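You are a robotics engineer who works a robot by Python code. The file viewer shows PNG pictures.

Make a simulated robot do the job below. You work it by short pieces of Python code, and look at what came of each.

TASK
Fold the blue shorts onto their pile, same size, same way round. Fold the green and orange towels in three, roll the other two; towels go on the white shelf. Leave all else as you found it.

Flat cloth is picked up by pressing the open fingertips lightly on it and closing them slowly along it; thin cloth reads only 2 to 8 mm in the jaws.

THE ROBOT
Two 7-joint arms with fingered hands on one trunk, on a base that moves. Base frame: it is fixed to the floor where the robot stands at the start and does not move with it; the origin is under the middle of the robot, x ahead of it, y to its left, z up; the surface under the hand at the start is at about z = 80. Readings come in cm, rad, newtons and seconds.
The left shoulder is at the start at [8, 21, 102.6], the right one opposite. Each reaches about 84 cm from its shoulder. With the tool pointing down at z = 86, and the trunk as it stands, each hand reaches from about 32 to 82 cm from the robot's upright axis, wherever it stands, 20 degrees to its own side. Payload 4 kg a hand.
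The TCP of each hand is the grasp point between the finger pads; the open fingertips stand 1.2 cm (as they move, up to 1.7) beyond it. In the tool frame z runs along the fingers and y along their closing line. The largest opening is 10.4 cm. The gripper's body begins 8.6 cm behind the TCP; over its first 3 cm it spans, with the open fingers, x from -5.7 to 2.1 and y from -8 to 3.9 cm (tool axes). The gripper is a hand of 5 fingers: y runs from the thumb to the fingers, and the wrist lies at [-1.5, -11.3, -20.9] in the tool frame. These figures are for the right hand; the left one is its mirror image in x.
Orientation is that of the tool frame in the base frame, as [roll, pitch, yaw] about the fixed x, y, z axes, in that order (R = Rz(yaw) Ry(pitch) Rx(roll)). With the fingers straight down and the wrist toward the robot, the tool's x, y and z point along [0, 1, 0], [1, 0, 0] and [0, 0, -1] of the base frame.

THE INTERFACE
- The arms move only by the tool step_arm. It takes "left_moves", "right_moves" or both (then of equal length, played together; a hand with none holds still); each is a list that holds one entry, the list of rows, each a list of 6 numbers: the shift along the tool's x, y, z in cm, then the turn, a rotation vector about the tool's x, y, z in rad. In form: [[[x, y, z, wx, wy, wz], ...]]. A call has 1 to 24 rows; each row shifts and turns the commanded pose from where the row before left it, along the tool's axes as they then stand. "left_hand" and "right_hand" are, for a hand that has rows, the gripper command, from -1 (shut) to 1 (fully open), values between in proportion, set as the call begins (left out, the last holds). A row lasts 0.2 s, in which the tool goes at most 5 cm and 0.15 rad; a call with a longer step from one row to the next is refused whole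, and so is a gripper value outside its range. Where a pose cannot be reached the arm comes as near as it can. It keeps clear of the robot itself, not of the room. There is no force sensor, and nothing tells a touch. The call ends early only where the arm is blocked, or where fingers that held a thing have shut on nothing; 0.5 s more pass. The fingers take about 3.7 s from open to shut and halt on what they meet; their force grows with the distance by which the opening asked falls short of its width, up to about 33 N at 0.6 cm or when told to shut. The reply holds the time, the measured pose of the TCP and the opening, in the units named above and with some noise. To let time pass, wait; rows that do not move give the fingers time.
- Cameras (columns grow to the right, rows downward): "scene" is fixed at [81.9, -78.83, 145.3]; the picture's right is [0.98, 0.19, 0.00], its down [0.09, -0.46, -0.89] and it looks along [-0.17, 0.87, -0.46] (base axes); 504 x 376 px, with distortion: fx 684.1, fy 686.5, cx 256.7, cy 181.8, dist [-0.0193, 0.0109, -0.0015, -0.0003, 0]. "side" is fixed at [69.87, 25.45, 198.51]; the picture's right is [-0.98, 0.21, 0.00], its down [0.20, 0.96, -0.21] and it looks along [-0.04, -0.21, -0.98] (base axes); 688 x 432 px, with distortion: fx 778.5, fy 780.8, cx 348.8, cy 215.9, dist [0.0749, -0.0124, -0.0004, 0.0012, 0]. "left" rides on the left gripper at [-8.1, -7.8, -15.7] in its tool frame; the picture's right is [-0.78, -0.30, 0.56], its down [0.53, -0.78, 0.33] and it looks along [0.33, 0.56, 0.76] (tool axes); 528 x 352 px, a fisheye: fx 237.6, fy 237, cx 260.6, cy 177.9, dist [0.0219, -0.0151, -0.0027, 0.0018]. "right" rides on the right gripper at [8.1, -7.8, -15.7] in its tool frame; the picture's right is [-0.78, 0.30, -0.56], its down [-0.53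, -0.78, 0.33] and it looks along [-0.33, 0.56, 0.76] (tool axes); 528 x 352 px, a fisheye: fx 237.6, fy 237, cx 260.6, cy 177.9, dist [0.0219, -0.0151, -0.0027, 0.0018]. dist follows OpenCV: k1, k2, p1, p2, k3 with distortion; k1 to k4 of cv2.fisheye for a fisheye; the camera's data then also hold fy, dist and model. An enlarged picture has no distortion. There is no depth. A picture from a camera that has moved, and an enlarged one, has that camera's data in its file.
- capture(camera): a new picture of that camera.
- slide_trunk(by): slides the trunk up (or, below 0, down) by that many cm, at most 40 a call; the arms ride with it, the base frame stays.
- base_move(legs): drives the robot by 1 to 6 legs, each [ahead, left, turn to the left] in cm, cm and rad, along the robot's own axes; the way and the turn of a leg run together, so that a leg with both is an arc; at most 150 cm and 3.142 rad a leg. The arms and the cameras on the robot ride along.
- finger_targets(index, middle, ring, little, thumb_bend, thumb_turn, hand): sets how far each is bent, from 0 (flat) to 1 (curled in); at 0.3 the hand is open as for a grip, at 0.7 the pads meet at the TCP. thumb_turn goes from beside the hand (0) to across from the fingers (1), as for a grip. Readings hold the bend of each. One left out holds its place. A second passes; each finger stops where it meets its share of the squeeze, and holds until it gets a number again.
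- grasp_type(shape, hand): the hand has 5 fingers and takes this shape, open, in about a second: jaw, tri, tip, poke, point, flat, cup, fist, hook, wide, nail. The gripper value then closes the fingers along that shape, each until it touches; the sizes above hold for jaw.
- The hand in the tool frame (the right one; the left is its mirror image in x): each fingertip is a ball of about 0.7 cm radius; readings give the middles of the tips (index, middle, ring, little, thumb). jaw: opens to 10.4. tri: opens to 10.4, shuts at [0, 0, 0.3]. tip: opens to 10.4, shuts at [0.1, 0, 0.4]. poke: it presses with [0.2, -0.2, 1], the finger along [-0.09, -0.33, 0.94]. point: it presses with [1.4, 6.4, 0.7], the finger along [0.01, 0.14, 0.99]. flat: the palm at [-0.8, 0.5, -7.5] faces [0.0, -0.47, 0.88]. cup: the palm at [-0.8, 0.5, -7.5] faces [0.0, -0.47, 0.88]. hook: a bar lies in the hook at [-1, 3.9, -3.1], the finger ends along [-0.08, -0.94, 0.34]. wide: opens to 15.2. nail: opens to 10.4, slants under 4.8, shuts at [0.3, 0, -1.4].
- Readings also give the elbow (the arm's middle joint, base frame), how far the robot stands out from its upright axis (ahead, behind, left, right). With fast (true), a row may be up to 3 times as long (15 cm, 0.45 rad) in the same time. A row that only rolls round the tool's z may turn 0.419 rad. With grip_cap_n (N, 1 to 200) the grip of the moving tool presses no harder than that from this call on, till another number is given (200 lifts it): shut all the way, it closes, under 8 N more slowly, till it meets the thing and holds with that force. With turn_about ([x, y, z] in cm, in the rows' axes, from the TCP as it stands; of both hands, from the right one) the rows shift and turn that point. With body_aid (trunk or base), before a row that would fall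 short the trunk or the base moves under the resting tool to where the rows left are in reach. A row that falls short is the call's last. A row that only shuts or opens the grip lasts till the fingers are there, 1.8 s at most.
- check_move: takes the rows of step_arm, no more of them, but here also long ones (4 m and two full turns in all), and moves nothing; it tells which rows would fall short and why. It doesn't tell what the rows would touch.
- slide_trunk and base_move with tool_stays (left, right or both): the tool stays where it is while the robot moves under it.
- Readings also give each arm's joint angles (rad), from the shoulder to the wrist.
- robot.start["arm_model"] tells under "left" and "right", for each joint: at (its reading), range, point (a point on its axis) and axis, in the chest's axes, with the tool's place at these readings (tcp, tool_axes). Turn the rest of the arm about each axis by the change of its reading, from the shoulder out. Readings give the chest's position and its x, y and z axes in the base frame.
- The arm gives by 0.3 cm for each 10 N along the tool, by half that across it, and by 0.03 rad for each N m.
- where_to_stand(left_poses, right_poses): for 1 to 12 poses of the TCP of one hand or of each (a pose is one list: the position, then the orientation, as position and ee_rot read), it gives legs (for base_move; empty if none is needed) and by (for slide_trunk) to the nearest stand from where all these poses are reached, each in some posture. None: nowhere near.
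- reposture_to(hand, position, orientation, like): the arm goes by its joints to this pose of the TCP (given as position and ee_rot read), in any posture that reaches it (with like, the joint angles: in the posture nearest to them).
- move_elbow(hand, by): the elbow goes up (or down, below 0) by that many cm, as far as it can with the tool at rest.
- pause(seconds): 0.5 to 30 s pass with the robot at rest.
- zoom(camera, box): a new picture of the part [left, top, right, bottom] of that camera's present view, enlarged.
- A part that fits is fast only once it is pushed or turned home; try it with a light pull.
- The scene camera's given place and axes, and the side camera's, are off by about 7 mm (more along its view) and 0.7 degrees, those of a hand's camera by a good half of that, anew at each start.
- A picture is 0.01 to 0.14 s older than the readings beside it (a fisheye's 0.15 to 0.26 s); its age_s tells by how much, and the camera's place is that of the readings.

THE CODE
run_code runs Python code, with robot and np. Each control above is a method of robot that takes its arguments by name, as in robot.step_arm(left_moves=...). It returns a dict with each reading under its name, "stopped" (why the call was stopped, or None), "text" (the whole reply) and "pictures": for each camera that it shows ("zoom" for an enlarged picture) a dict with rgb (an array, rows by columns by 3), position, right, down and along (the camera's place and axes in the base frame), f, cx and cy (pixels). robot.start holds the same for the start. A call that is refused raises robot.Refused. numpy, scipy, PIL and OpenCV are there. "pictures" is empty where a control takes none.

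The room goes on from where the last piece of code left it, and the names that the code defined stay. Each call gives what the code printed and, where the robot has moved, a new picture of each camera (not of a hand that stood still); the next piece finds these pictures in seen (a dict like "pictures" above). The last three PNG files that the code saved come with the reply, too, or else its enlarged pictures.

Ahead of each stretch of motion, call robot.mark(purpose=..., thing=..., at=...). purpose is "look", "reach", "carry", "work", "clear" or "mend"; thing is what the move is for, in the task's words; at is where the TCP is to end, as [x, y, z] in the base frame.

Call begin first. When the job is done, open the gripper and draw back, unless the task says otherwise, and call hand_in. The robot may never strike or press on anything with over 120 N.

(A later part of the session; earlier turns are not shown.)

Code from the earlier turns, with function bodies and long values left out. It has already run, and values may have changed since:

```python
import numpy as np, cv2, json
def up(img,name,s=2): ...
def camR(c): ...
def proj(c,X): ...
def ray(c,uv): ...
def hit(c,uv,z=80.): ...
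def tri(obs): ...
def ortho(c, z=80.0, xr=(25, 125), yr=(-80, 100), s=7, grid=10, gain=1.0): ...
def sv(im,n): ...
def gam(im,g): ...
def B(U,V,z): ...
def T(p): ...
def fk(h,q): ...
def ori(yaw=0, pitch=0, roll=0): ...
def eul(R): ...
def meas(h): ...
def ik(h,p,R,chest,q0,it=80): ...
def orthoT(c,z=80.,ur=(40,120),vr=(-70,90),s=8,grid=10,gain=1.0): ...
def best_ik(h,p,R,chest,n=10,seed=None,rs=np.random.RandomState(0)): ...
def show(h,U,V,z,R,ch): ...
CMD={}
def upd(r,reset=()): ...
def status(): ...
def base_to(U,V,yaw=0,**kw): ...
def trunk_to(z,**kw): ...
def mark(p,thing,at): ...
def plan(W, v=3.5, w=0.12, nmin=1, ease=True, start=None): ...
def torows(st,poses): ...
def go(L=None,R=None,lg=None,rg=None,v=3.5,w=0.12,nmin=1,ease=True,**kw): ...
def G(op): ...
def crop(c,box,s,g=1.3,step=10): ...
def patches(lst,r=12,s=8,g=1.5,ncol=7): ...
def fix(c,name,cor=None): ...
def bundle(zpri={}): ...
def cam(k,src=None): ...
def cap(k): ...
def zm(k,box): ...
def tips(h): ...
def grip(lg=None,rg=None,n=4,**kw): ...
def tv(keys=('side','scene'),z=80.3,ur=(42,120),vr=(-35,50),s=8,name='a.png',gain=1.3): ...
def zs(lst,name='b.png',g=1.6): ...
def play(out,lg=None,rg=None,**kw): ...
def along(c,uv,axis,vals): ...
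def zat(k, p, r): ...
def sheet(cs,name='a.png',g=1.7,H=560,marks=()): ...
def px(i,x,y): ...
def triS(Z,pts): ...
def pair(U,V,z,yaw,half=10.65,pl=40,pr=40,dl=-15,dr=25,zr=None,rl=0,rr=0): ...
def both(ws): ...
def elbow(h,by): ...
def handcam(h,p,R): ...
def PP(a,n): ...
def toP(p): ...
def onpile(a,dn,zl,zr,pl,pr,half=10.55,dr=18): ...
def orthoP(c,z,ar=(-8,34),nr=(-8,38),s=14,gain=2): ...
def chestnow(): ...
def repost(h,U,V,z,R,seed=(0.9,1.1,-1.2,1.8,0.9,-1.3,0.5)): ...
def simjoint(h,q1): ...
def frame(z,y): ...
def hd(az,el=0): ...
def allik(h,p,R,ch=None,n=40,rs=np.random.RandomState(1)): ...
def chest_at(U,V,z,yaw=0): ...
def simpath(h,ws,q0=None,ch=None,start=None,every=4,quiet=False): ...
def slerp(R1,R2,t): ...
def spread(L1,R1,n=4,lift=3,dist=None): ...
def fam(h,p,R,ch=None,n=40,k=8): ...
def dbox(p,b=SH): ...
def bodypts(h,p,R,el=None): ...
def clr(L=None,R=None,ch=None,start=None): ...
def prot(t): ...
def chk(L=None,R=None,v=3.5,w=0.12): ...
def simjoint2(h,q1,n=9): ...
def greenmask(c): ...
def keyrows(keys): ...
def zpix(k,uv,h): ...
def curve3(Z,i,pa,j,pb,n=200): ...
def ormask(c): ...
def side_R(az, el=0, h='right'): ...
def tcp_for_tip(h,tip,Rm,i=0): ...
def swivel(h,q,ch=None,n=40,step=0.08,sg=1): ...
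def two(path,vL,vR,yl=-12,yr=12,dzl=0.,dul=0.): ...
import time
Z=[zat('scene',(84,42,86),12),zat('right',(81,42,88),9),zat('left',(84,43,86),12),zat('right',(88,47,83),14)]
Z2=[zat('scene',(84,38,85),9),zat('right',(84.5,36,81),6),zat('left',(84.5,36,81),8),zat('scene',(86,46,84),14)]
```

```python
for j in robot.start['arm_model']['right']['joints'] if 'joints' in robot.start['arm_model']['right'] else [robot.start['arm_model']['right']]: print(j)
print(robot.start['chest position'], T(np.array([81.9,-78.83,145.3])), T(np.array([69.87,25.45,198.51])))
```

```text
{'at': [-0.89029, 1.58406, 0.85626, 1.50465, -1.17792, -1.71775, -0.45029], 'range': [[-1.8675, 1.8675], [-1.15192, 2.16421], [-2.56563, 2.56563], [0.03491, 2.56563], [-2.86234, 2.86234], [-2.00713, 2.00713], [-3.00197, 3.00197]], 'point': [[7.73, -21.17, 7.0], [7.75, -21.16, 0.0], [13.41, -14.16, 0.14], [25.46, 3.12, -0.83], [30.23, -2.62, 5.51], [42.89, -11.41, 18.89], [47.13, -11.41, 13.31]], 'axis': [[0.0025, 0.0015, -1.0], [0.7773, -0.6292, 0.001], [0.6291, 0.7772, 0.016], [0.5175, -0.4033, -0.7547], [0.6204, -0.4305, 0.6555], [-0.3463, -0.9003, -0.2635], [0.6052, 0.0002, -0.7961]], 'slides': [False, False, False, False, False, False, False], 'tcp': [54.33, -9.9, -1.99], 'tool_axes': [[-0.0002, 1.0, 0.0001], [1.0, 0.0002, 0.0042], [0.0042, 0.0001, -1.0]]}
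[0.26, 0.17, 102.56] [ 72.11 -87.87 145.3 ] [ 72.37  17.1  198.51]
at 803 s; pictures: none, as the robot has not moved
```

```python
PR=[(70,36,102,ori(-2,26)),(66,32,126,ori(10,40))]
PL=[(66,76,104,ori(-20,30)),(60,72,106,ori(-35,45))]
simpath('right',PR,every=2); simpath('left',PL,every=3)
print(clr(L=PL,R=PR)); chk(L=PL,R=PR)
```

```text
[78. 40. 92.] [ 0.9   0.04 -1.16  1.78 -0.4  -0.95  0.53] e0.0 elbow [ 33.  34. 100.]
  [73. 38. 96.] [ 0.94 -0.31 -0.91  2.05 -0.22 -0.83 -0.03] e0.0 elbow [ 27.  42. 102.]
  [ 70.  36. 102.] [ 0.84 -0.39 -0.68  2.27  0.04 -0.89 -0.31] e0.0 elbow [ 25.  44. 103.]
  [ 68.  35. 108.] [ 0.84 -0.31 -0.57  2.43  0.25 -1.07 -0.4 ] e0.0 elbow [ 26.  42. 102.]
  [ 67.  33. 114.] [ 0.92 -0.07 -0.51  2.55  0.46 -1.34 -0.32] e0.1 elbow [ 31.  37. 100.]
  [ 66.  32. 121.] [ 0.99  0.37 -0.4   2.55  0.76 -1.59 -0.04] e1.3 elbow [ 39.  27. 101.]
  [ 66.  32. 126.] [ 0.99  0.67 -0.29  2.54  0.95 -1.68  0.15] e0.0 elbow [ 43.  20. 105.]
  [ 72.  74. 103.] [-0.36 -0.    0.41  2.22  0.2  -1.27 -0.19] e0.0 elbow [ 32.  77. 100.]
  [ 66.  76. 104.] [-0.23 -0.43  0.6   2.32  0.95 -0.95 -0.69] e0.0 elbow [ 20.  79. 104.]
  [ 61.  73. 106.] [-0.17 -0.7   0.6   2.29  1.63 -0.89 -1.28] e0.0 elbow [ 14.  79. 108.]
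  [ 60.  72. 106.] [-0.15 -0.72  0.57  2.29  1.69 -0.9  -1.36] e0.0 elbow [ 13.  79. 109.]
left shelf clr [25.9 27.5 29.1 30.6 31.7 32.6 33.3 33.9 34.3 34.6 34.7 34.5 34.4] min 25.9 | table clr min 24.2
right shelf clr [14.5 14.6 15.1 15.3 15.4 15.7 16.3 17.1 18.3 19.9 21.8 23.7 24.8] min 14.5 | table clr min 14.1
14.507308145362622
13 rows; right hand would fall short: row 9, 10, 11, 12, 13 (row 9: the arm would meet the robot's body; short by 2.0 cm and 0.017 rad; the last pose is in reach with the trunk moved by -5.0 cm; with body_aid the robot looks for a place from which the rows are in reach)
at 803 s; pictures: scene, side
```

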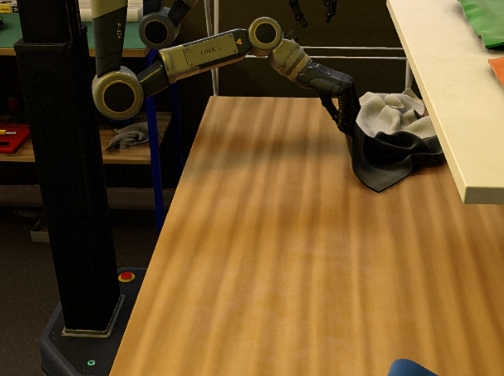

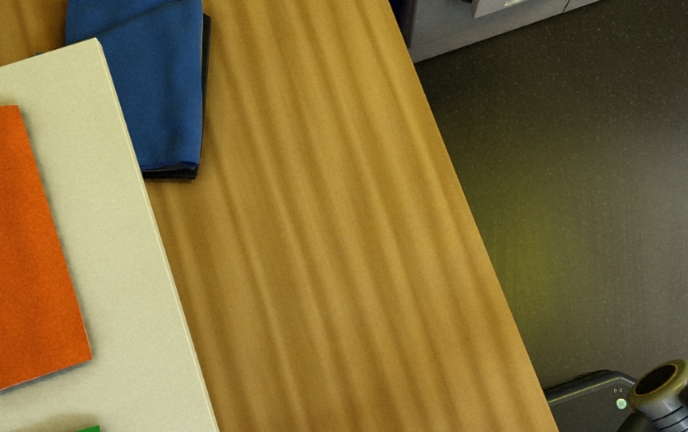

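```python
PR=[(76,40,100,ori(-2,24)),(75,44,125,ori(14,42))]
q,mm,me=simpath('right',PR,every=2)
if clr(R=PR)>2 and chk(R=PR) and me<0.3:
    mark('carry','dark grey towel',(75,44,136))
    go(R=PR,v=4)
    trunk_to(141)
status()
sheet([cap('scene'),cap('right'),cap('left'),cap('side')],g=1.9)
```

```text
[78. 41. 92.] [ 0.86  0.09 -1.17  1.77 -0.39 -0.97  0.58] e0.0 elbow [ 34.  32. 100.]
  [76. 40. 98.] [ 0.97 -0.09 -1.11  1.99 -0.27 -0.93  0.19] e0.0 elbow [ 31.  37. 100.]
  [ 76.  40. 104.] [ 0.97 -0.04 -1.09  2.15 -0.13 -1.02  0.09] e0.0 elbow [ 32.  36. 100.]
  [ 75.  41. 111.] [ 0.93  0.18 -1.1   2.27 -0.01 -1.16  0.19] e0.0 elbow [ 36.  30. 100.]
  [ 75.  42. 117.] [ 0.82  0.46 -1.01  2.34  0.13 -1.29  0.33] e0.0 elbow [ 42.  25. 103.]
  [ 75.  43. 123.] [ 0.69  0.71 -0.88  2.35  0.27 -1.39  0.44] e0.0 elbow [ 48.  22. 106.]
  [ 75.  44. 125.] [ 0.66  0.77 -0.84  2.35  0.3  -1.41  0.47] e0.0 elbow [ 49.  22. 108.]
right shelf clr [13.9 12.7 11.8 10.4  9.5  9.2  9.6 10.6 12.3 14.5 16.6 17.8] min 9.2 | table clr min 14.5
12 rows; every row is in reach
t=807.7 base U,V=26.7,56.3 yaw 0.4 chest z 140.9
left T [ 72.88  73.09 114.15] cmd-err [0. 0. 0.] rot err 0.000 open 4.0 q [-0.37  0.07  0.37  2.18  0.1  -1.33 -0.13] elbow [ 34.  76. 111.]
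right T [ 75.09  43.97 135.76] cmd-err [0. 0. 0.] rot err 0.000 open 0.0 q [ 0.66  0.76 -0.83  2.35  0.3  -1.4   0.45] elbow [ 49.  22. 118.]
at 809 s; pictures: scene, right, left, side, a.png
```

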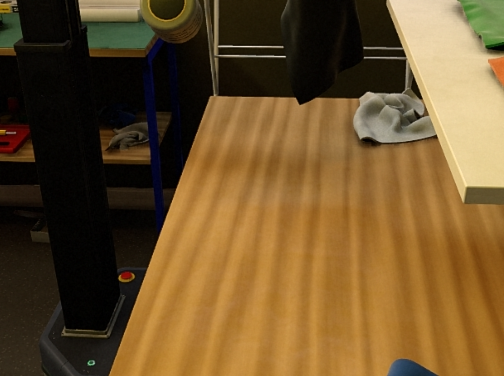

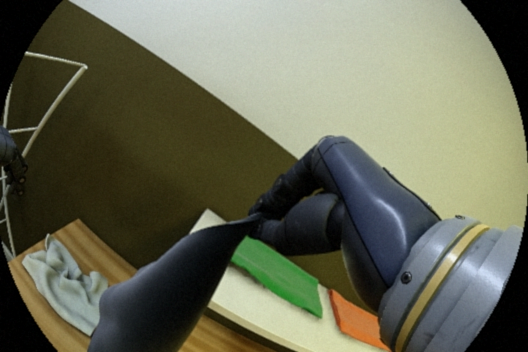

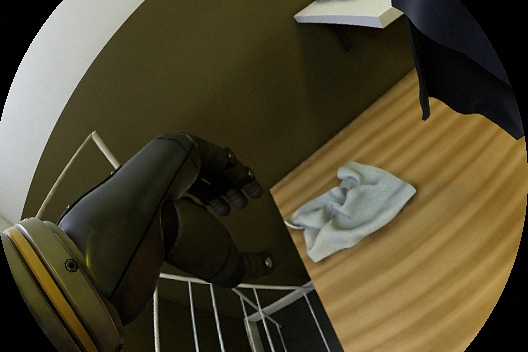

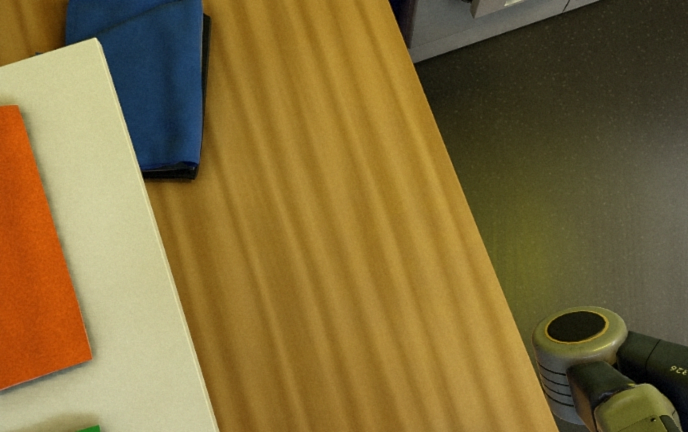

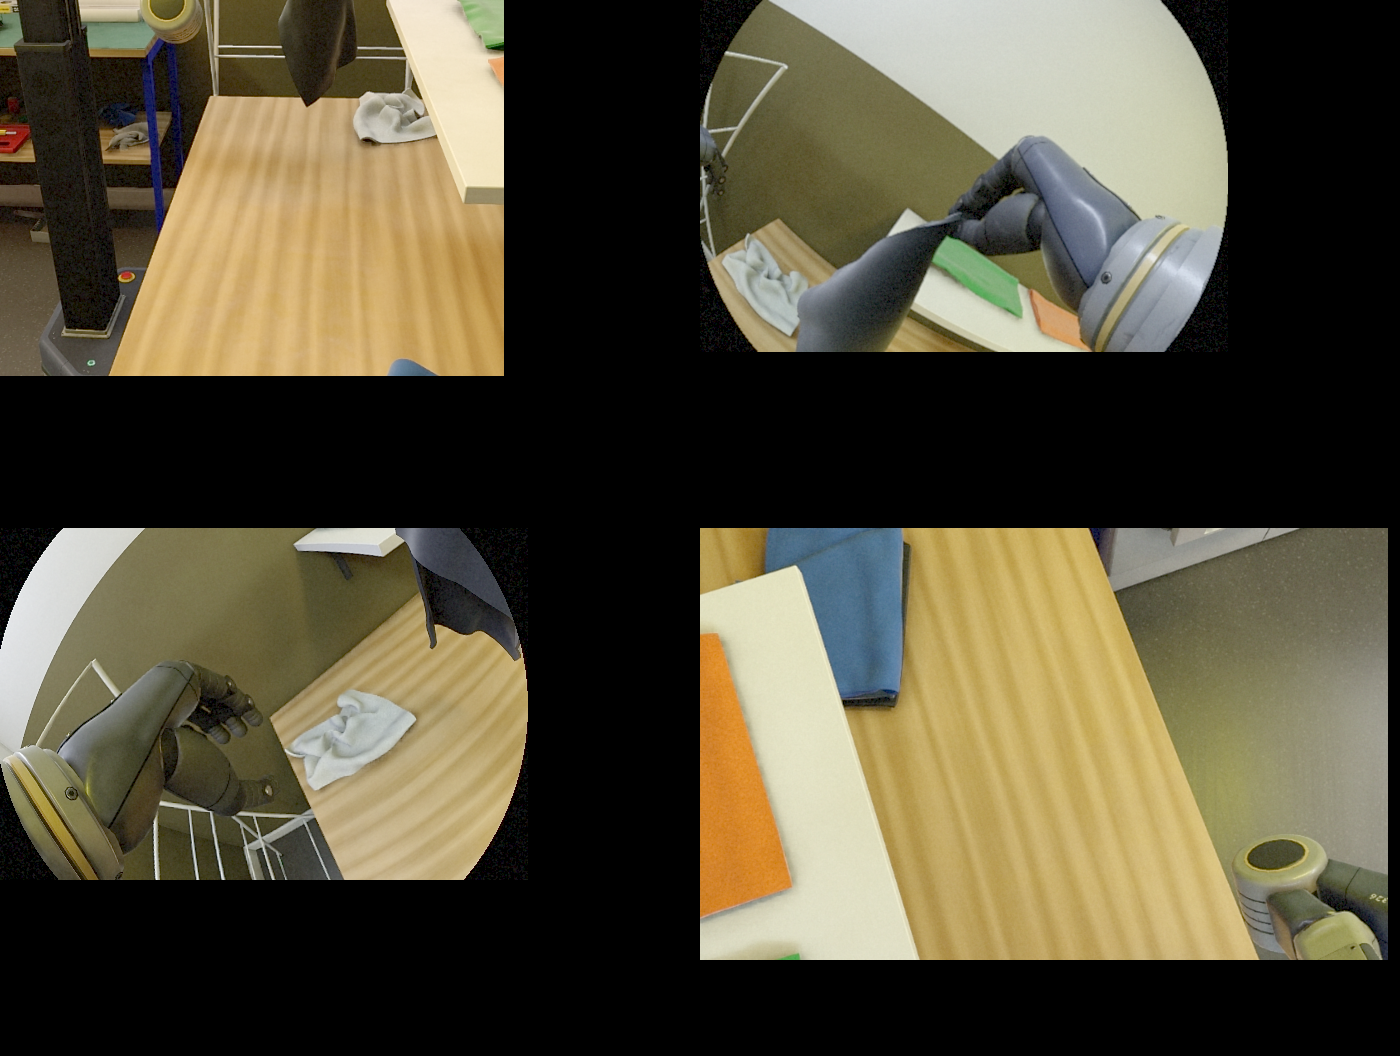

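```python
time.sleep(3)
Z=[zat('scene',(75,44,103),16),zm('left',(340,0,528,188)),zm('right',(60,170,300,352)),cap('scene')]
sheet(Z,g=2.4)
```

```text
at 812 s; pictures: a.png
```

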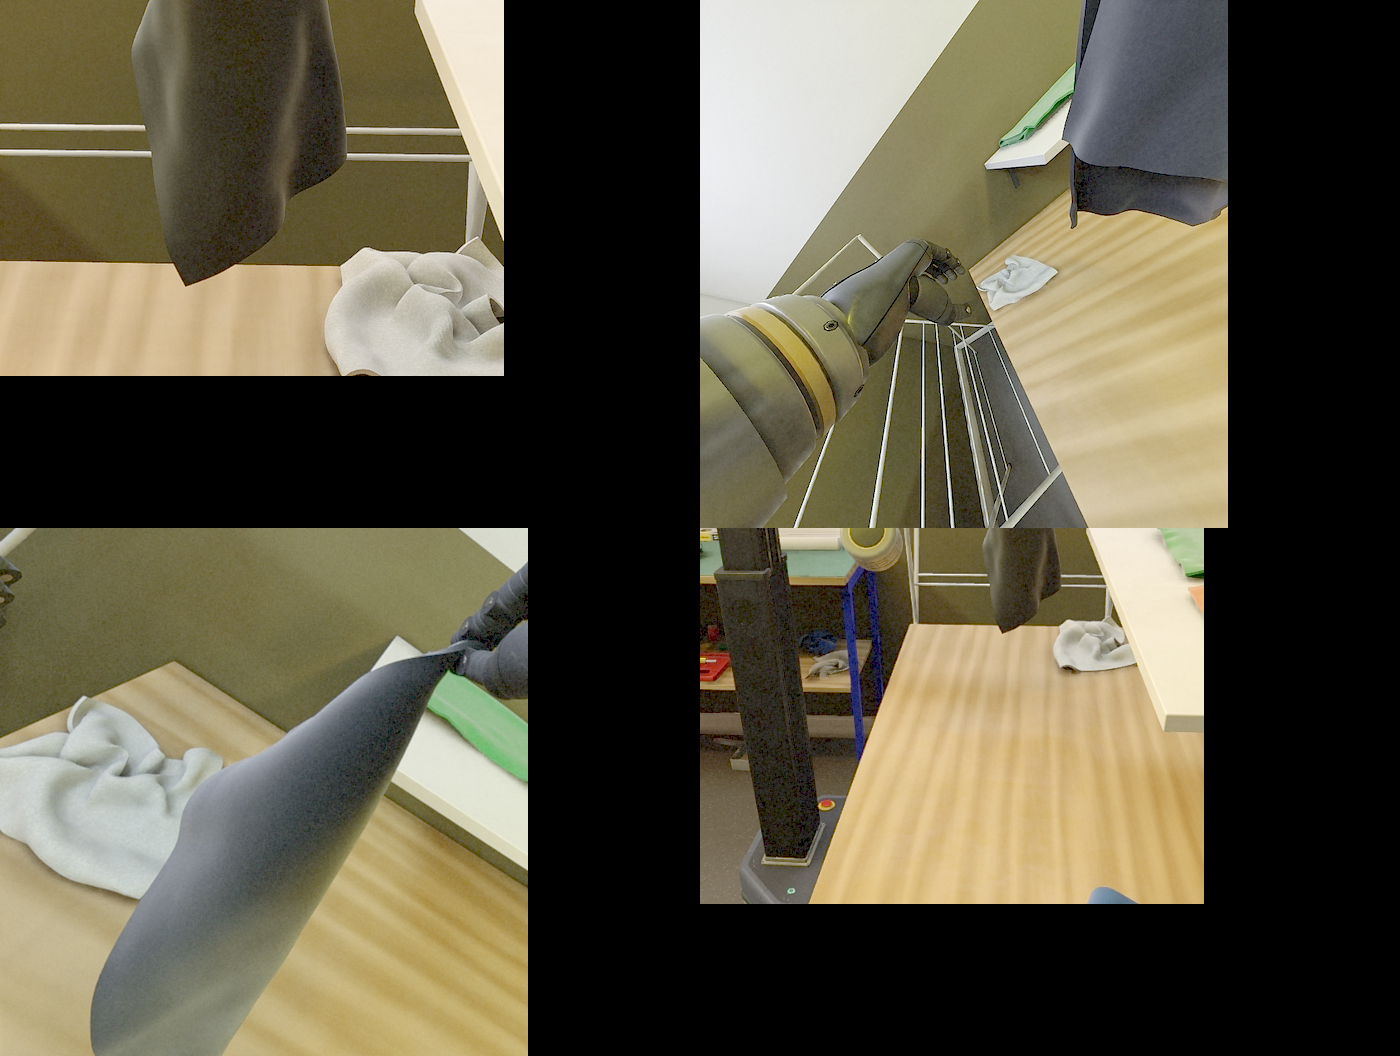

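```python
mark('carry','dark grey towel',(66,-2,136))
base_to(18,10)
time.sleep(3)
status()
Z=[zat('scene',(66,-2,103),16),cap('left'),cap('right'),cap('side')]
sheet(Z,g=2.4)
```

```text
t=815.3 base U,V=17.2,10.6 yaw -0.3 chest z 140.9
left T [ 64.12  27.08 114.15] cmd-err [0. 0. 0.] rot err 0.000 open 4.0 q [-0.37  0.07  0.37  2.18  0.1  -1.33 -0.13] elbow [ 25.  30. 111.]
right T [ 66.22  -2.02 135.8 ] cmd-err [0. 0. 0.] rot err 0.000 open 0.0 q [ 0.66  0.76 -0.83  2.35  0.3  -1.41  0.45] elbow [ 40. -24. 118.]
at 820 s; pictures: scene, right, left, side, a.png
```

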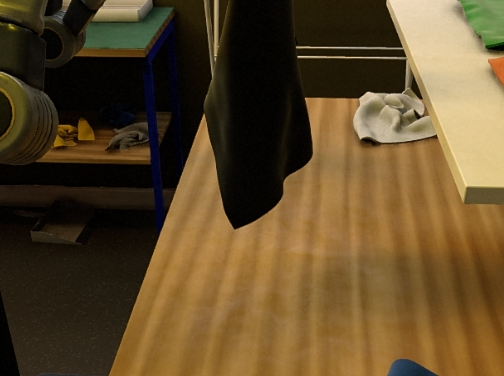

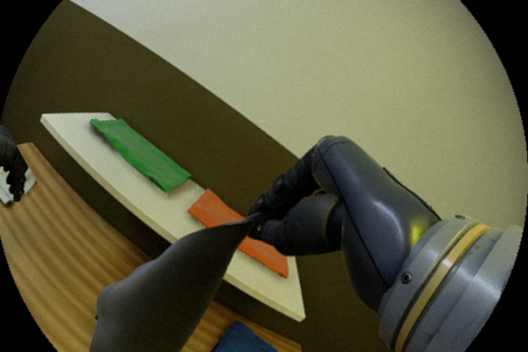

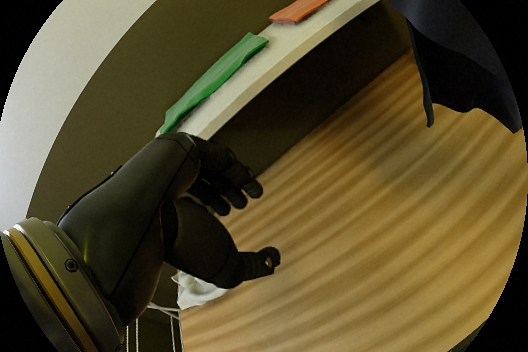

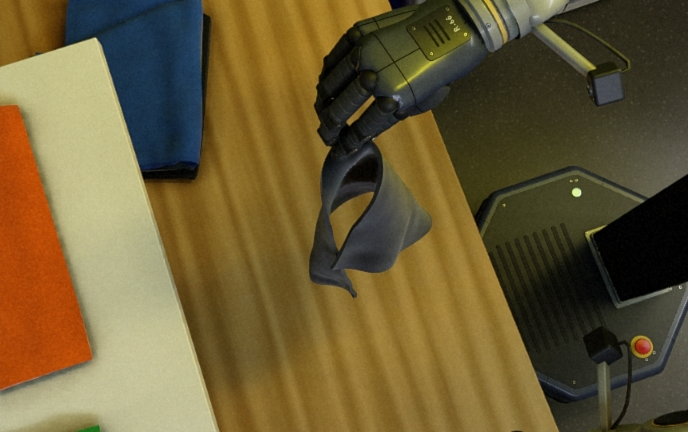

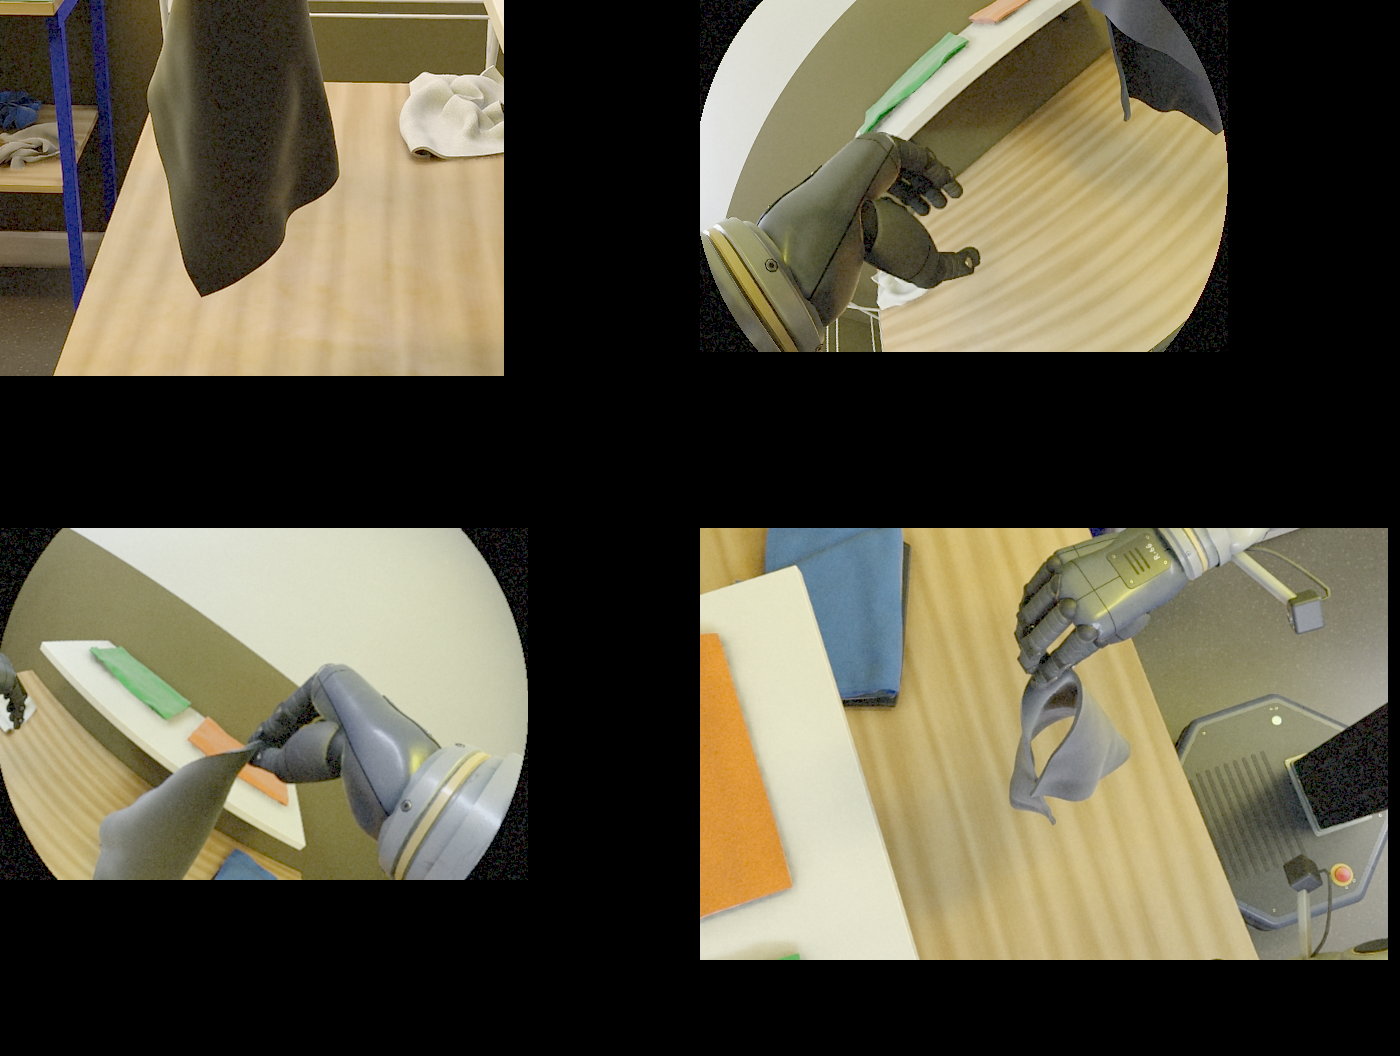

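```python
time.sleep(3)
Z=[zm('side',(290,120,450,310)),zm('left',(370,0,528,150)),zm('right',(60,190,280,352)),zat('scene',(66,-2,103),16)]
sheet(Z,g=2.4)
```

```text
at 822 s; pictures: a.png
```

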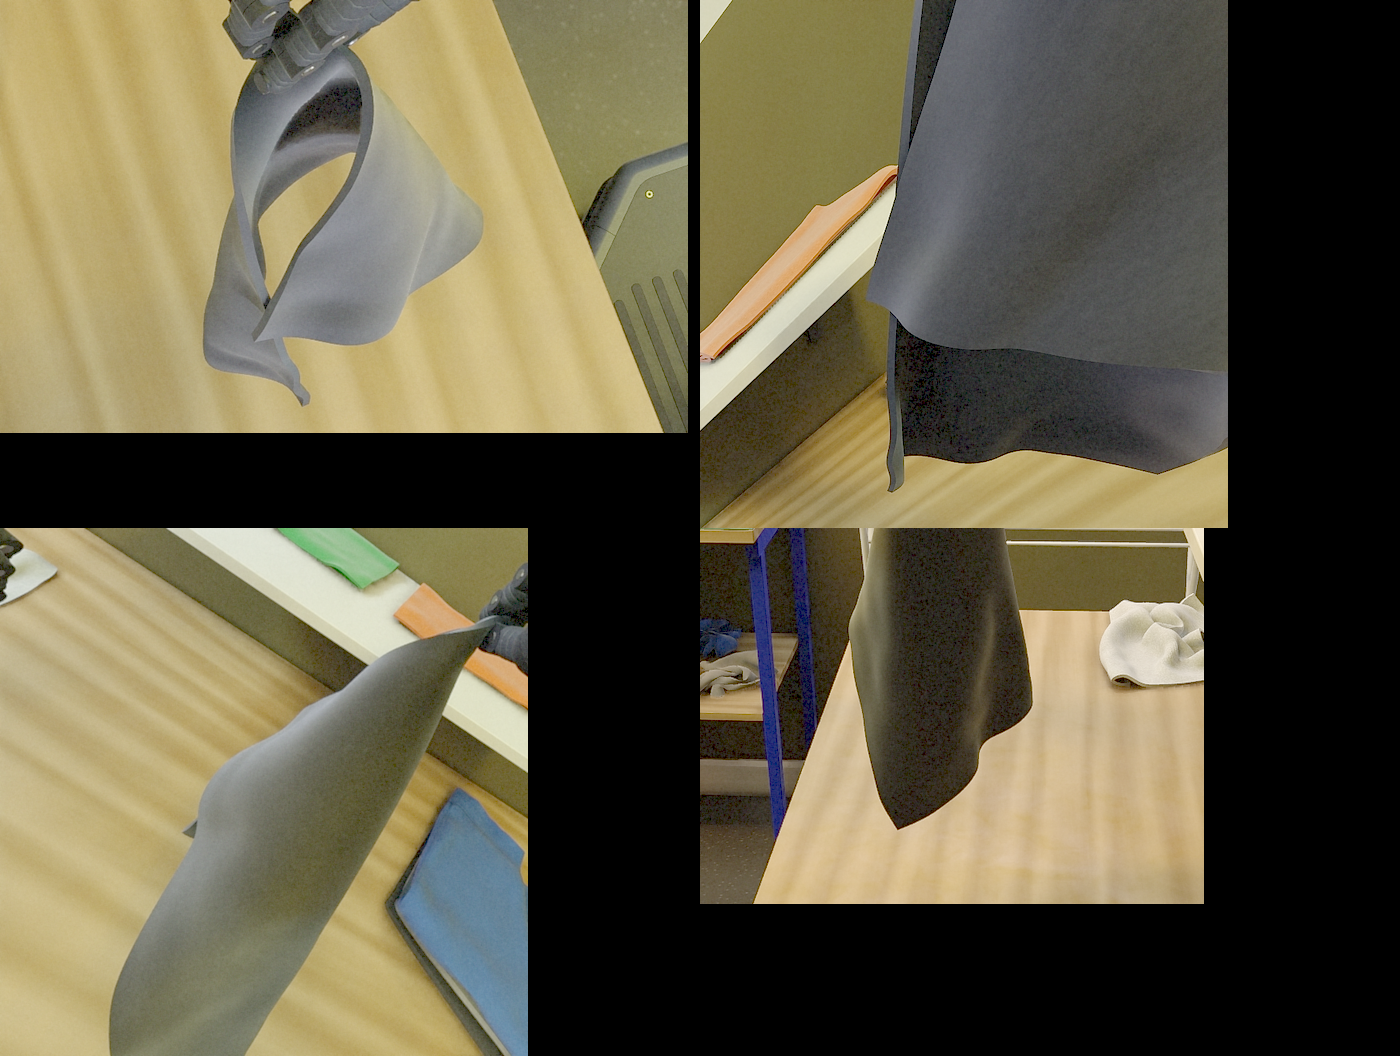

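```python
print('short',triS(Z,{0:(256,340),1:(868,299)}))
print('long',triS(Z,{0:(307,404),1:(891,491)}), triS(Z,{0:(307,404),1:(891,491),2:(184,834)}))
print('diag',triS(Z,{1:(1158,473),3:(898,829)}))
print(tips('right'))
```

```text
short (array([ 70.2,   4.8, 118.3]), [0.23, 0.23])
long (array([ 68.4,   6.8, 104.1]), [0.25, 0.25]) (array([ 68.4,   6.7, 103.9]), [0.31, 0.23, 0.17])
diag (array([61.8, -7.9, 95.2]), [0.11, 0.11])
[[ 66.94  -1.46 135.89]
 [ 66.9   -2.84 135.7 ]
 [ 66.77  -4.73 135.72]
 [ 66.48  -6.18 136.75]
 [ 66.04  -2.15 135.01]]
at 822 s; pictures: none, as the robot has not moved
```

```python
print('short edge\n',curve3(Z,0,[(350,190),(325,225),(300,260),(280,295),(268,318)],1,[(868,299),(893,230),(897,185),(912,140),(935,60),(955,0)]))
print('bottom edge\n',curve3(Z,0,[(285,336),(310,338),(345,344),(380,342),(398,320),(410,295)],1,[(868,299),(895,315),(925,342),(960,349),(1000,348),(1060,358),(1120,366),(1227,372)]))
print('long edge\n',curve3(Z,0,[(236,150),(238,185),(250,230),(258,265),(268,300),(283,340),(298,372)],1,[(918,0),(910,90),(903,150),(896,240),(893,315),(892,380),(897,440),(895,490)]))
```

```text
short edge
 [[ 65.7   2.3 126.    2.6]
 [ 66.5   2.7 125.8   0.9]
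 [ 67.6   3.2 124.4   0. ]
 [ 68.7   3.8 121.3   0. ]
 [ 69.5   4.4 119.4   0. ]]
bottom edge
 [[ 69.    5.2 118.5   0. ]
 [ 68.    5.7 118.3   0. ]
 [ 66.5   6.4 118.4   0. ]
 [ 64.9   6.7 117.3   0. ]
 [ 63.7   5.9 115.9   0. ]
 [ 62.6   4.8 114.9   0. ]]
long edge
 [[ 69.7  -0.6 126.7   2.7]
 [ 69.7   0.3 126.6   1.5]
 [ 69.3   1.7 126.4   0. ]
 [ 69.3   2.6 123.1   0. ]
 [ 69.2   3.5 119.2   0. ]
 [ 69.    4.7 113.4   0. ]
 [ 68.5   5.5 106.7   0. ]]
at 822 s; pictures: none, as the robot has not moved
```

```python
Zg=[zat('side',(66.3,-1.5,134),5),zat('right',(66.3,-1.5,135),4.5),zat('right',(65,0,130),8),zm('left',(330,0,470,100))]
sheet(Zg,g=2.6)
```

```text
at 822 s; pictures: a.png
```

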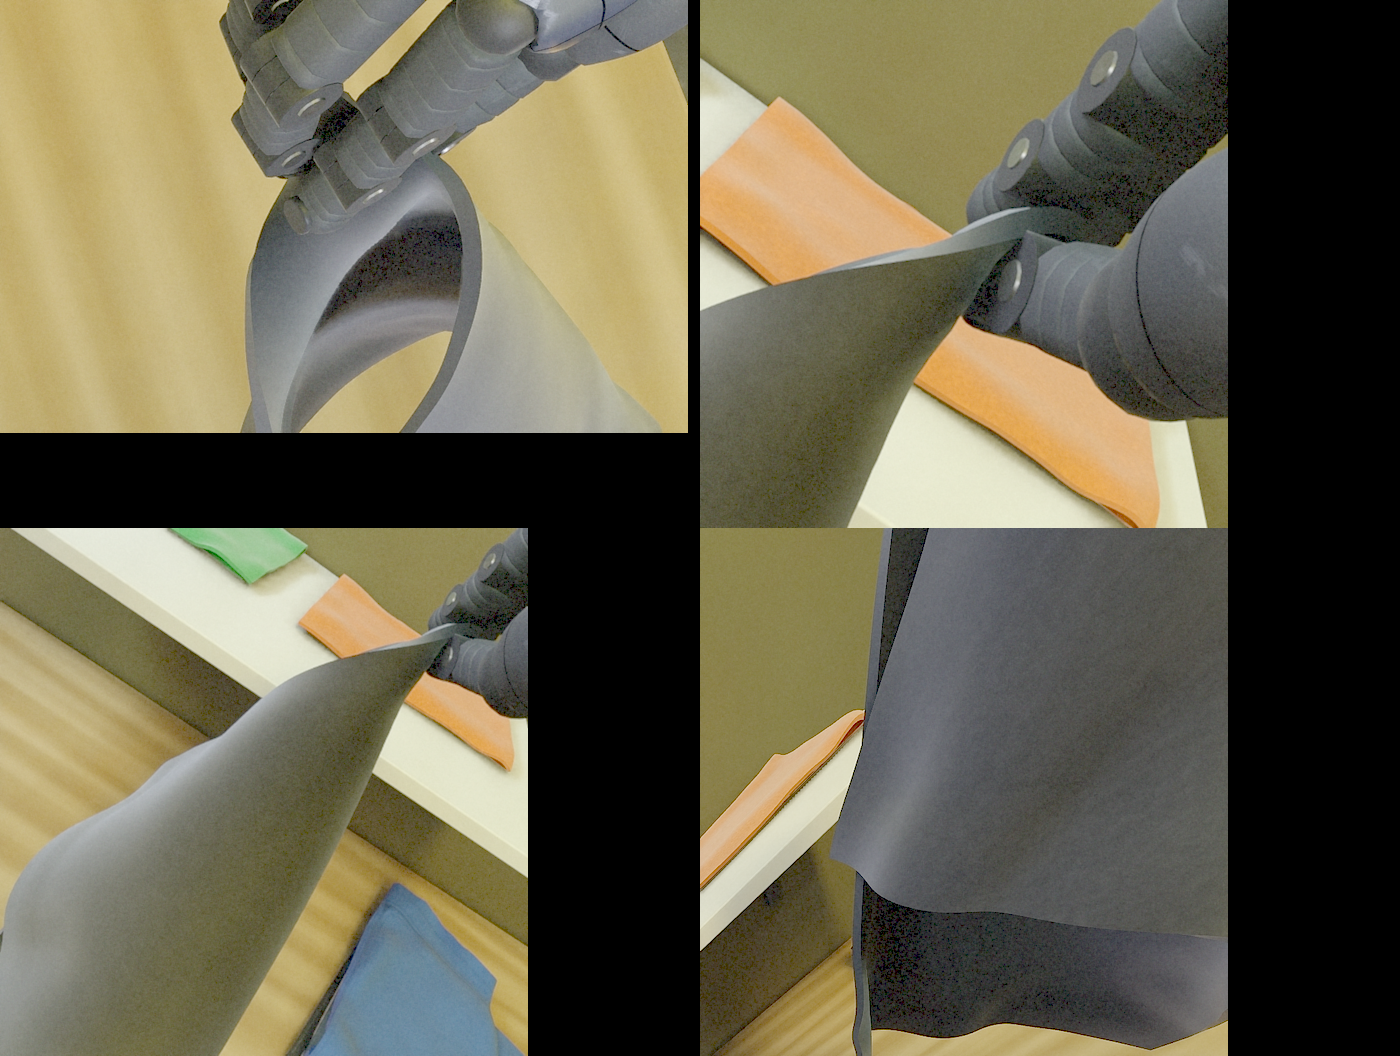

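```python
for yw in (95,110,120):
    print('yaw',yw)
    PR=[(65,-2,135.8,ori(14+(yw-14)/2,42)),(63,-1,135.5,ori(yw,42))]
    simpath('right',PR,every=6); 
    az=-28+(yw-14)-180
    PL=[(62,22,117,slerp(CMD['left'][1],side_R(az,-6,'left'),.55)),(59,13,119,side_R(az,-6,'left'))]
    print('az',az); simpath('left',PL,every=6)
    chk(L=PL,R=PR)
```

```text
yaw 95
  [ 66.  -2. 136.] [ 0.7   0.75 -0.82  2.33  0.39 -1.36  0.4 ] e0.0 elbow [ 39. -24. 118.]
  [ 65.  -2. 136.] [ 0.92  0.82 -0.69  1.97  1.51 -1.22 -0.39] e0.0 elbow [ 37. -28. 119.]
  [ 63.  -1. 136.] [ 0.71  1.01 -0.64  1.46  2.06 -1.61 -0.9 ] e0.0 elbow [ 43. -28. 124.]
  [ 63.  -1. 136.] [ 0.69  1.03 -0.64  1.42  2.08 -1.65 -0.93] e0.0 elbow [ 44. -28. 124.]
az -127
  [ 64.  27. 114.] [-0.34  0.1   0.4   2.16  0.17 -1.38 -0.16] e0.0 elbow [ 26.  30. 111.]
  [ 62.  23. 117.] [-0.17  0.39  0.57  1.86  0.74 -1.87 -0.15] e0.0 elbow [ 35.  28. 113.]
  [ 60.  15. 119.] [-0.29  0.43  0.68  1.49  1.17 -1.95  0.05] e0.0 elbow [ 36.  27. 113.]
  [ 59.  13. 119.] [-0.36  0.42  0.7   1.41  1.27 -1.92  0.08] e0.0 elbow [ 35.  26. 113.]
15 rows; every row is in reach
yaw 110
  [ 66.  -2. 136.] [ 0.7   0.75 -0.82  2.33  0.39 -1.36  0.4 ] e0.0 elbow [ 39. -24. 118.]
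  [ 65.  -2. 136.] [ 0.91  0.83 -0.69  1.95  1.53 -1.22 -0.41] e0.0 elbow [ 37. -28. 120.]
  [ 64.  -1. 136.] [ 0.69  1.05 -0.64  1.38  2.09 -1.66 -0.94] e0.0 elbow [ 44. -28. 125.]
  [ 63.  -1. 136.] [ 0.56  1.14 -0.65  1.16  2.2  -1.86 -1.08] e0.0 elbow [ 47. -26. 127.]
az -112
  [ 64.  27. 114.] [-0.35  0.1   0.39  2.17  0.17 -1.36 -0.15] e0.0 elbow [ 26.  30. 111.]
  [ 62.  23. 117.] [-0.19  0.28  0.57  1.96  0.76 -1.72 -0.08] e0.0 elbow [ 32.  29. 112.]
  [ 60.  15. 119.] [-0.32  0.22  0.65  1.7   1.26 -1.67  0.13] e0.0 elbow [ 30.  28. 111.]
  [ 59.  13. 119.] [-0.38  0.18  0.64  1.65  1.38 -1.6   0.16] e0.0 elbow [ 29.  29. 111.]
16 rows; every row is in reach
yaw 120
  [ 66.  -2. 136.] [ 0.7   0.75 -0.82  2.33  0.39 -1.35  0.4 ] e0.0 elbow [ 39. -24. 118.]
  [ 65.  -2. 136.] [ 0.91  0.84 -0.69  1.93  1.56 -1.23 -0.44] e0.0 elbow [ 37. -28. 120.]
  [ 64.  -2. 136.] [ 0.66  1.08 -0.64  1.32  2.11 -1.7  -0.98] e0.0 elbow [ 45. -28. 125.]
  [ 63.  -1. 136.] [ 0.49  1.23 -0.7   0.99  2.28 -1.99 -1.18] e0.1 elbow [ 49. -25. 130.]
az -102
  [ 64.  27. 114.] [-0.35  0.09  0.39  2.17  0.17 -1.36 -0.14] e0.0 elbow [ 26.  30. 111.]
  [ 62.  23. 117.] [-0.21  0.2   0.58  2.    0.81 -1.61 -0.01] e0.0 elbow [ 30.  29. 111.]
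  [ 59.  14. 119.] [-0.35  0.03  0.57  1.8   1.37 -1.38  0.19] e0.0 elbow [ 25.  30. 111.]
  [ 59.  13. 119.] [-0.37  0.02  0.55  1.79  1.42 -1.34  0.19] e0.0 elbow [ 24.  31. 111.]
17 rows; every row is in reach
at 822 s; pictures: scene, side
```

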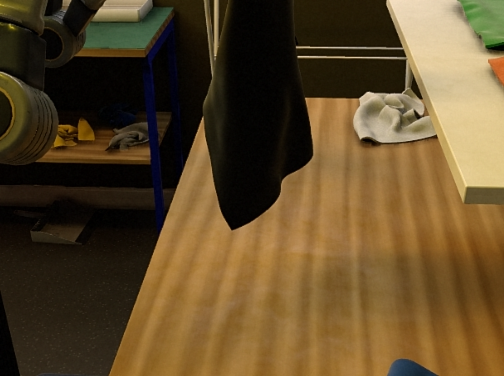

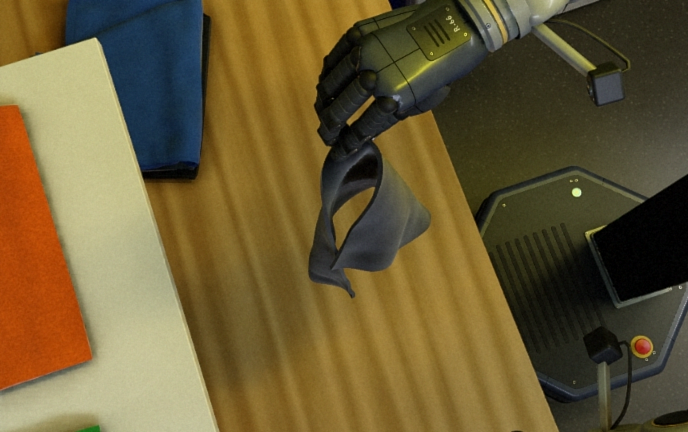

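```python
PR=[(65,-2,135.8,ori(62,42)),(63,-1,135.5,ori(110,42))]
RL=side_R(-112,-6,'left')
PL=[(62,22,117,slerp(CMD['left'][1],RL,.55)),(59.5,12,119.5,RL)]
if chk(L=PL,R=PR):
    mark('reach','dark grey towel',PL[-1][:3])
    go(L=PL,R=PR,lg=G(5),w=0.10)
time.sleep(3.5)
status()
```

```text
16 rows; every row is in reach
t=826.8 base U,V=17.2,10.5 yaw -0.3 chest z 140.9
left T [ 59.59  11.9  119.52] cmd-err [ 0.09 -0.1   0.02] rot err 0.003 open 4.93 q [-0.37  0.19  0.59  1.66  1.38 -1.56  0.18] elbow [ 29.  29. 111.]
right T [ 63.01  -1.17 135.53] cmd-err [ 0.01 -0.17  0.03] rot err 0.002 open 0.0 q [ 0.55  1.13 -0.61  1.18  2.17 -1.87 -1.05] elbow [ 47. -26. 127.]
at 827 s; pictures: scene, right, left, side
```

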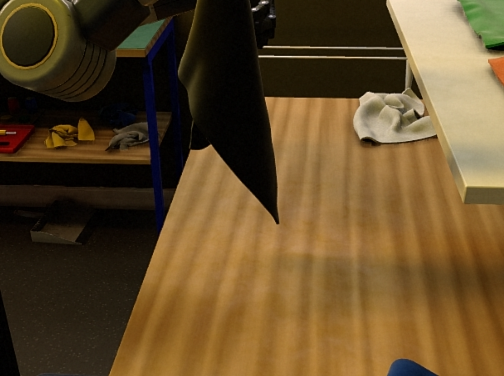

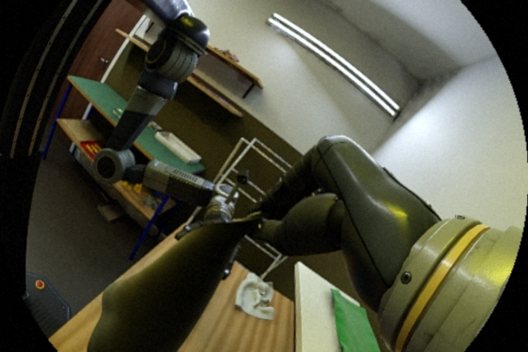

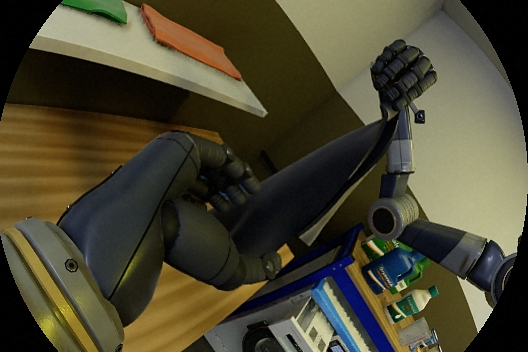

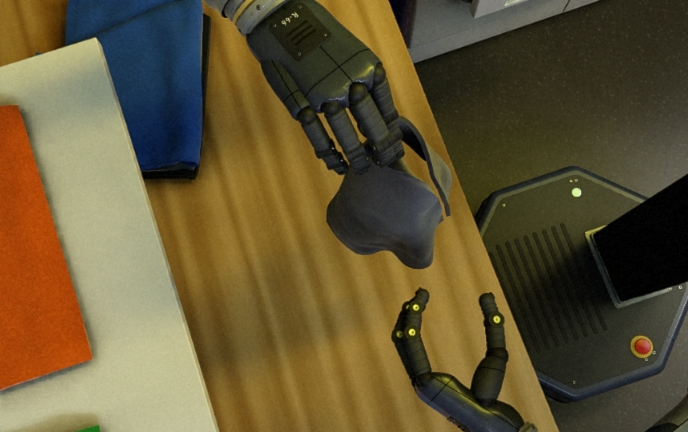

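```python
time.sleep(2)
Z=[zat('side',(59,3,119),11),zat('left',(57,3,119),9),cap('right'),zat('scene',(59,0,110),16)]
sheet(Z,g=2.4)
```

```text
at 829 s; pictures: a.png
```

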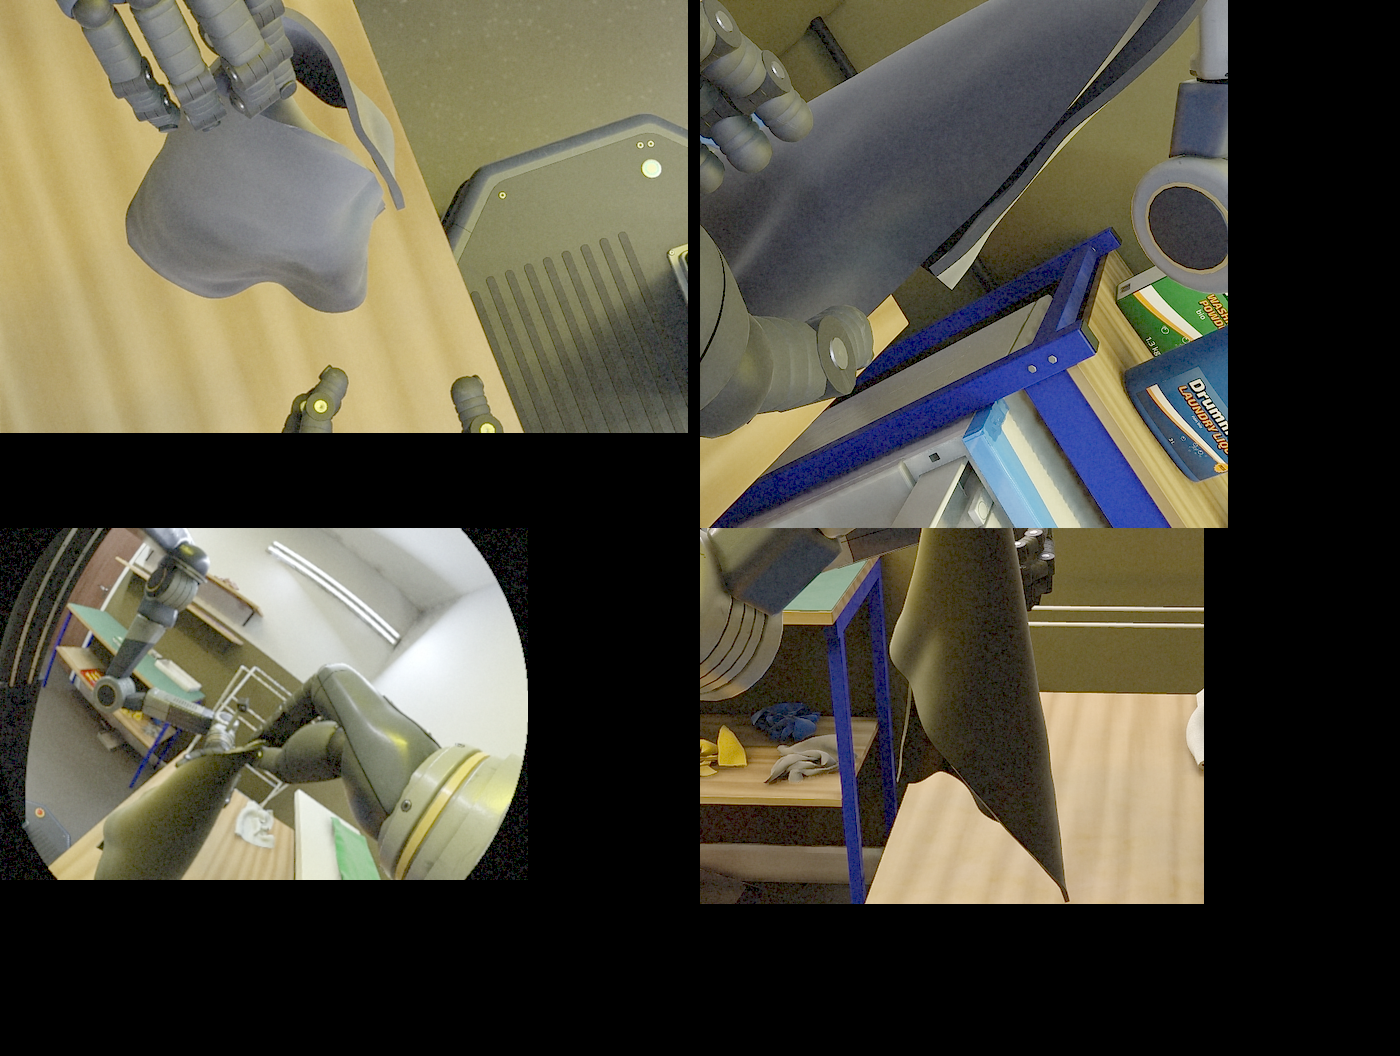

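```python
print('A',triS(Z,{0:(403,208),1:(950,288)}),triS(Z,{0:(397,209),1:(930,268)}))
Z=[zat('side',(56,1,120),6),zat('left',(55.5,1.5,120),6),zat('left',(57,0,124),13),zm('right',(60,190,280,352))]
sheet(Z,g=2.6)
```

```text
A (array([ 55.5,   3.4, 118.3]), [0.48, 0.48]) (array([ 56.1,   3.3, 118.1]), [0.11, 0.11])
at 829 s; pictures: a.png
```

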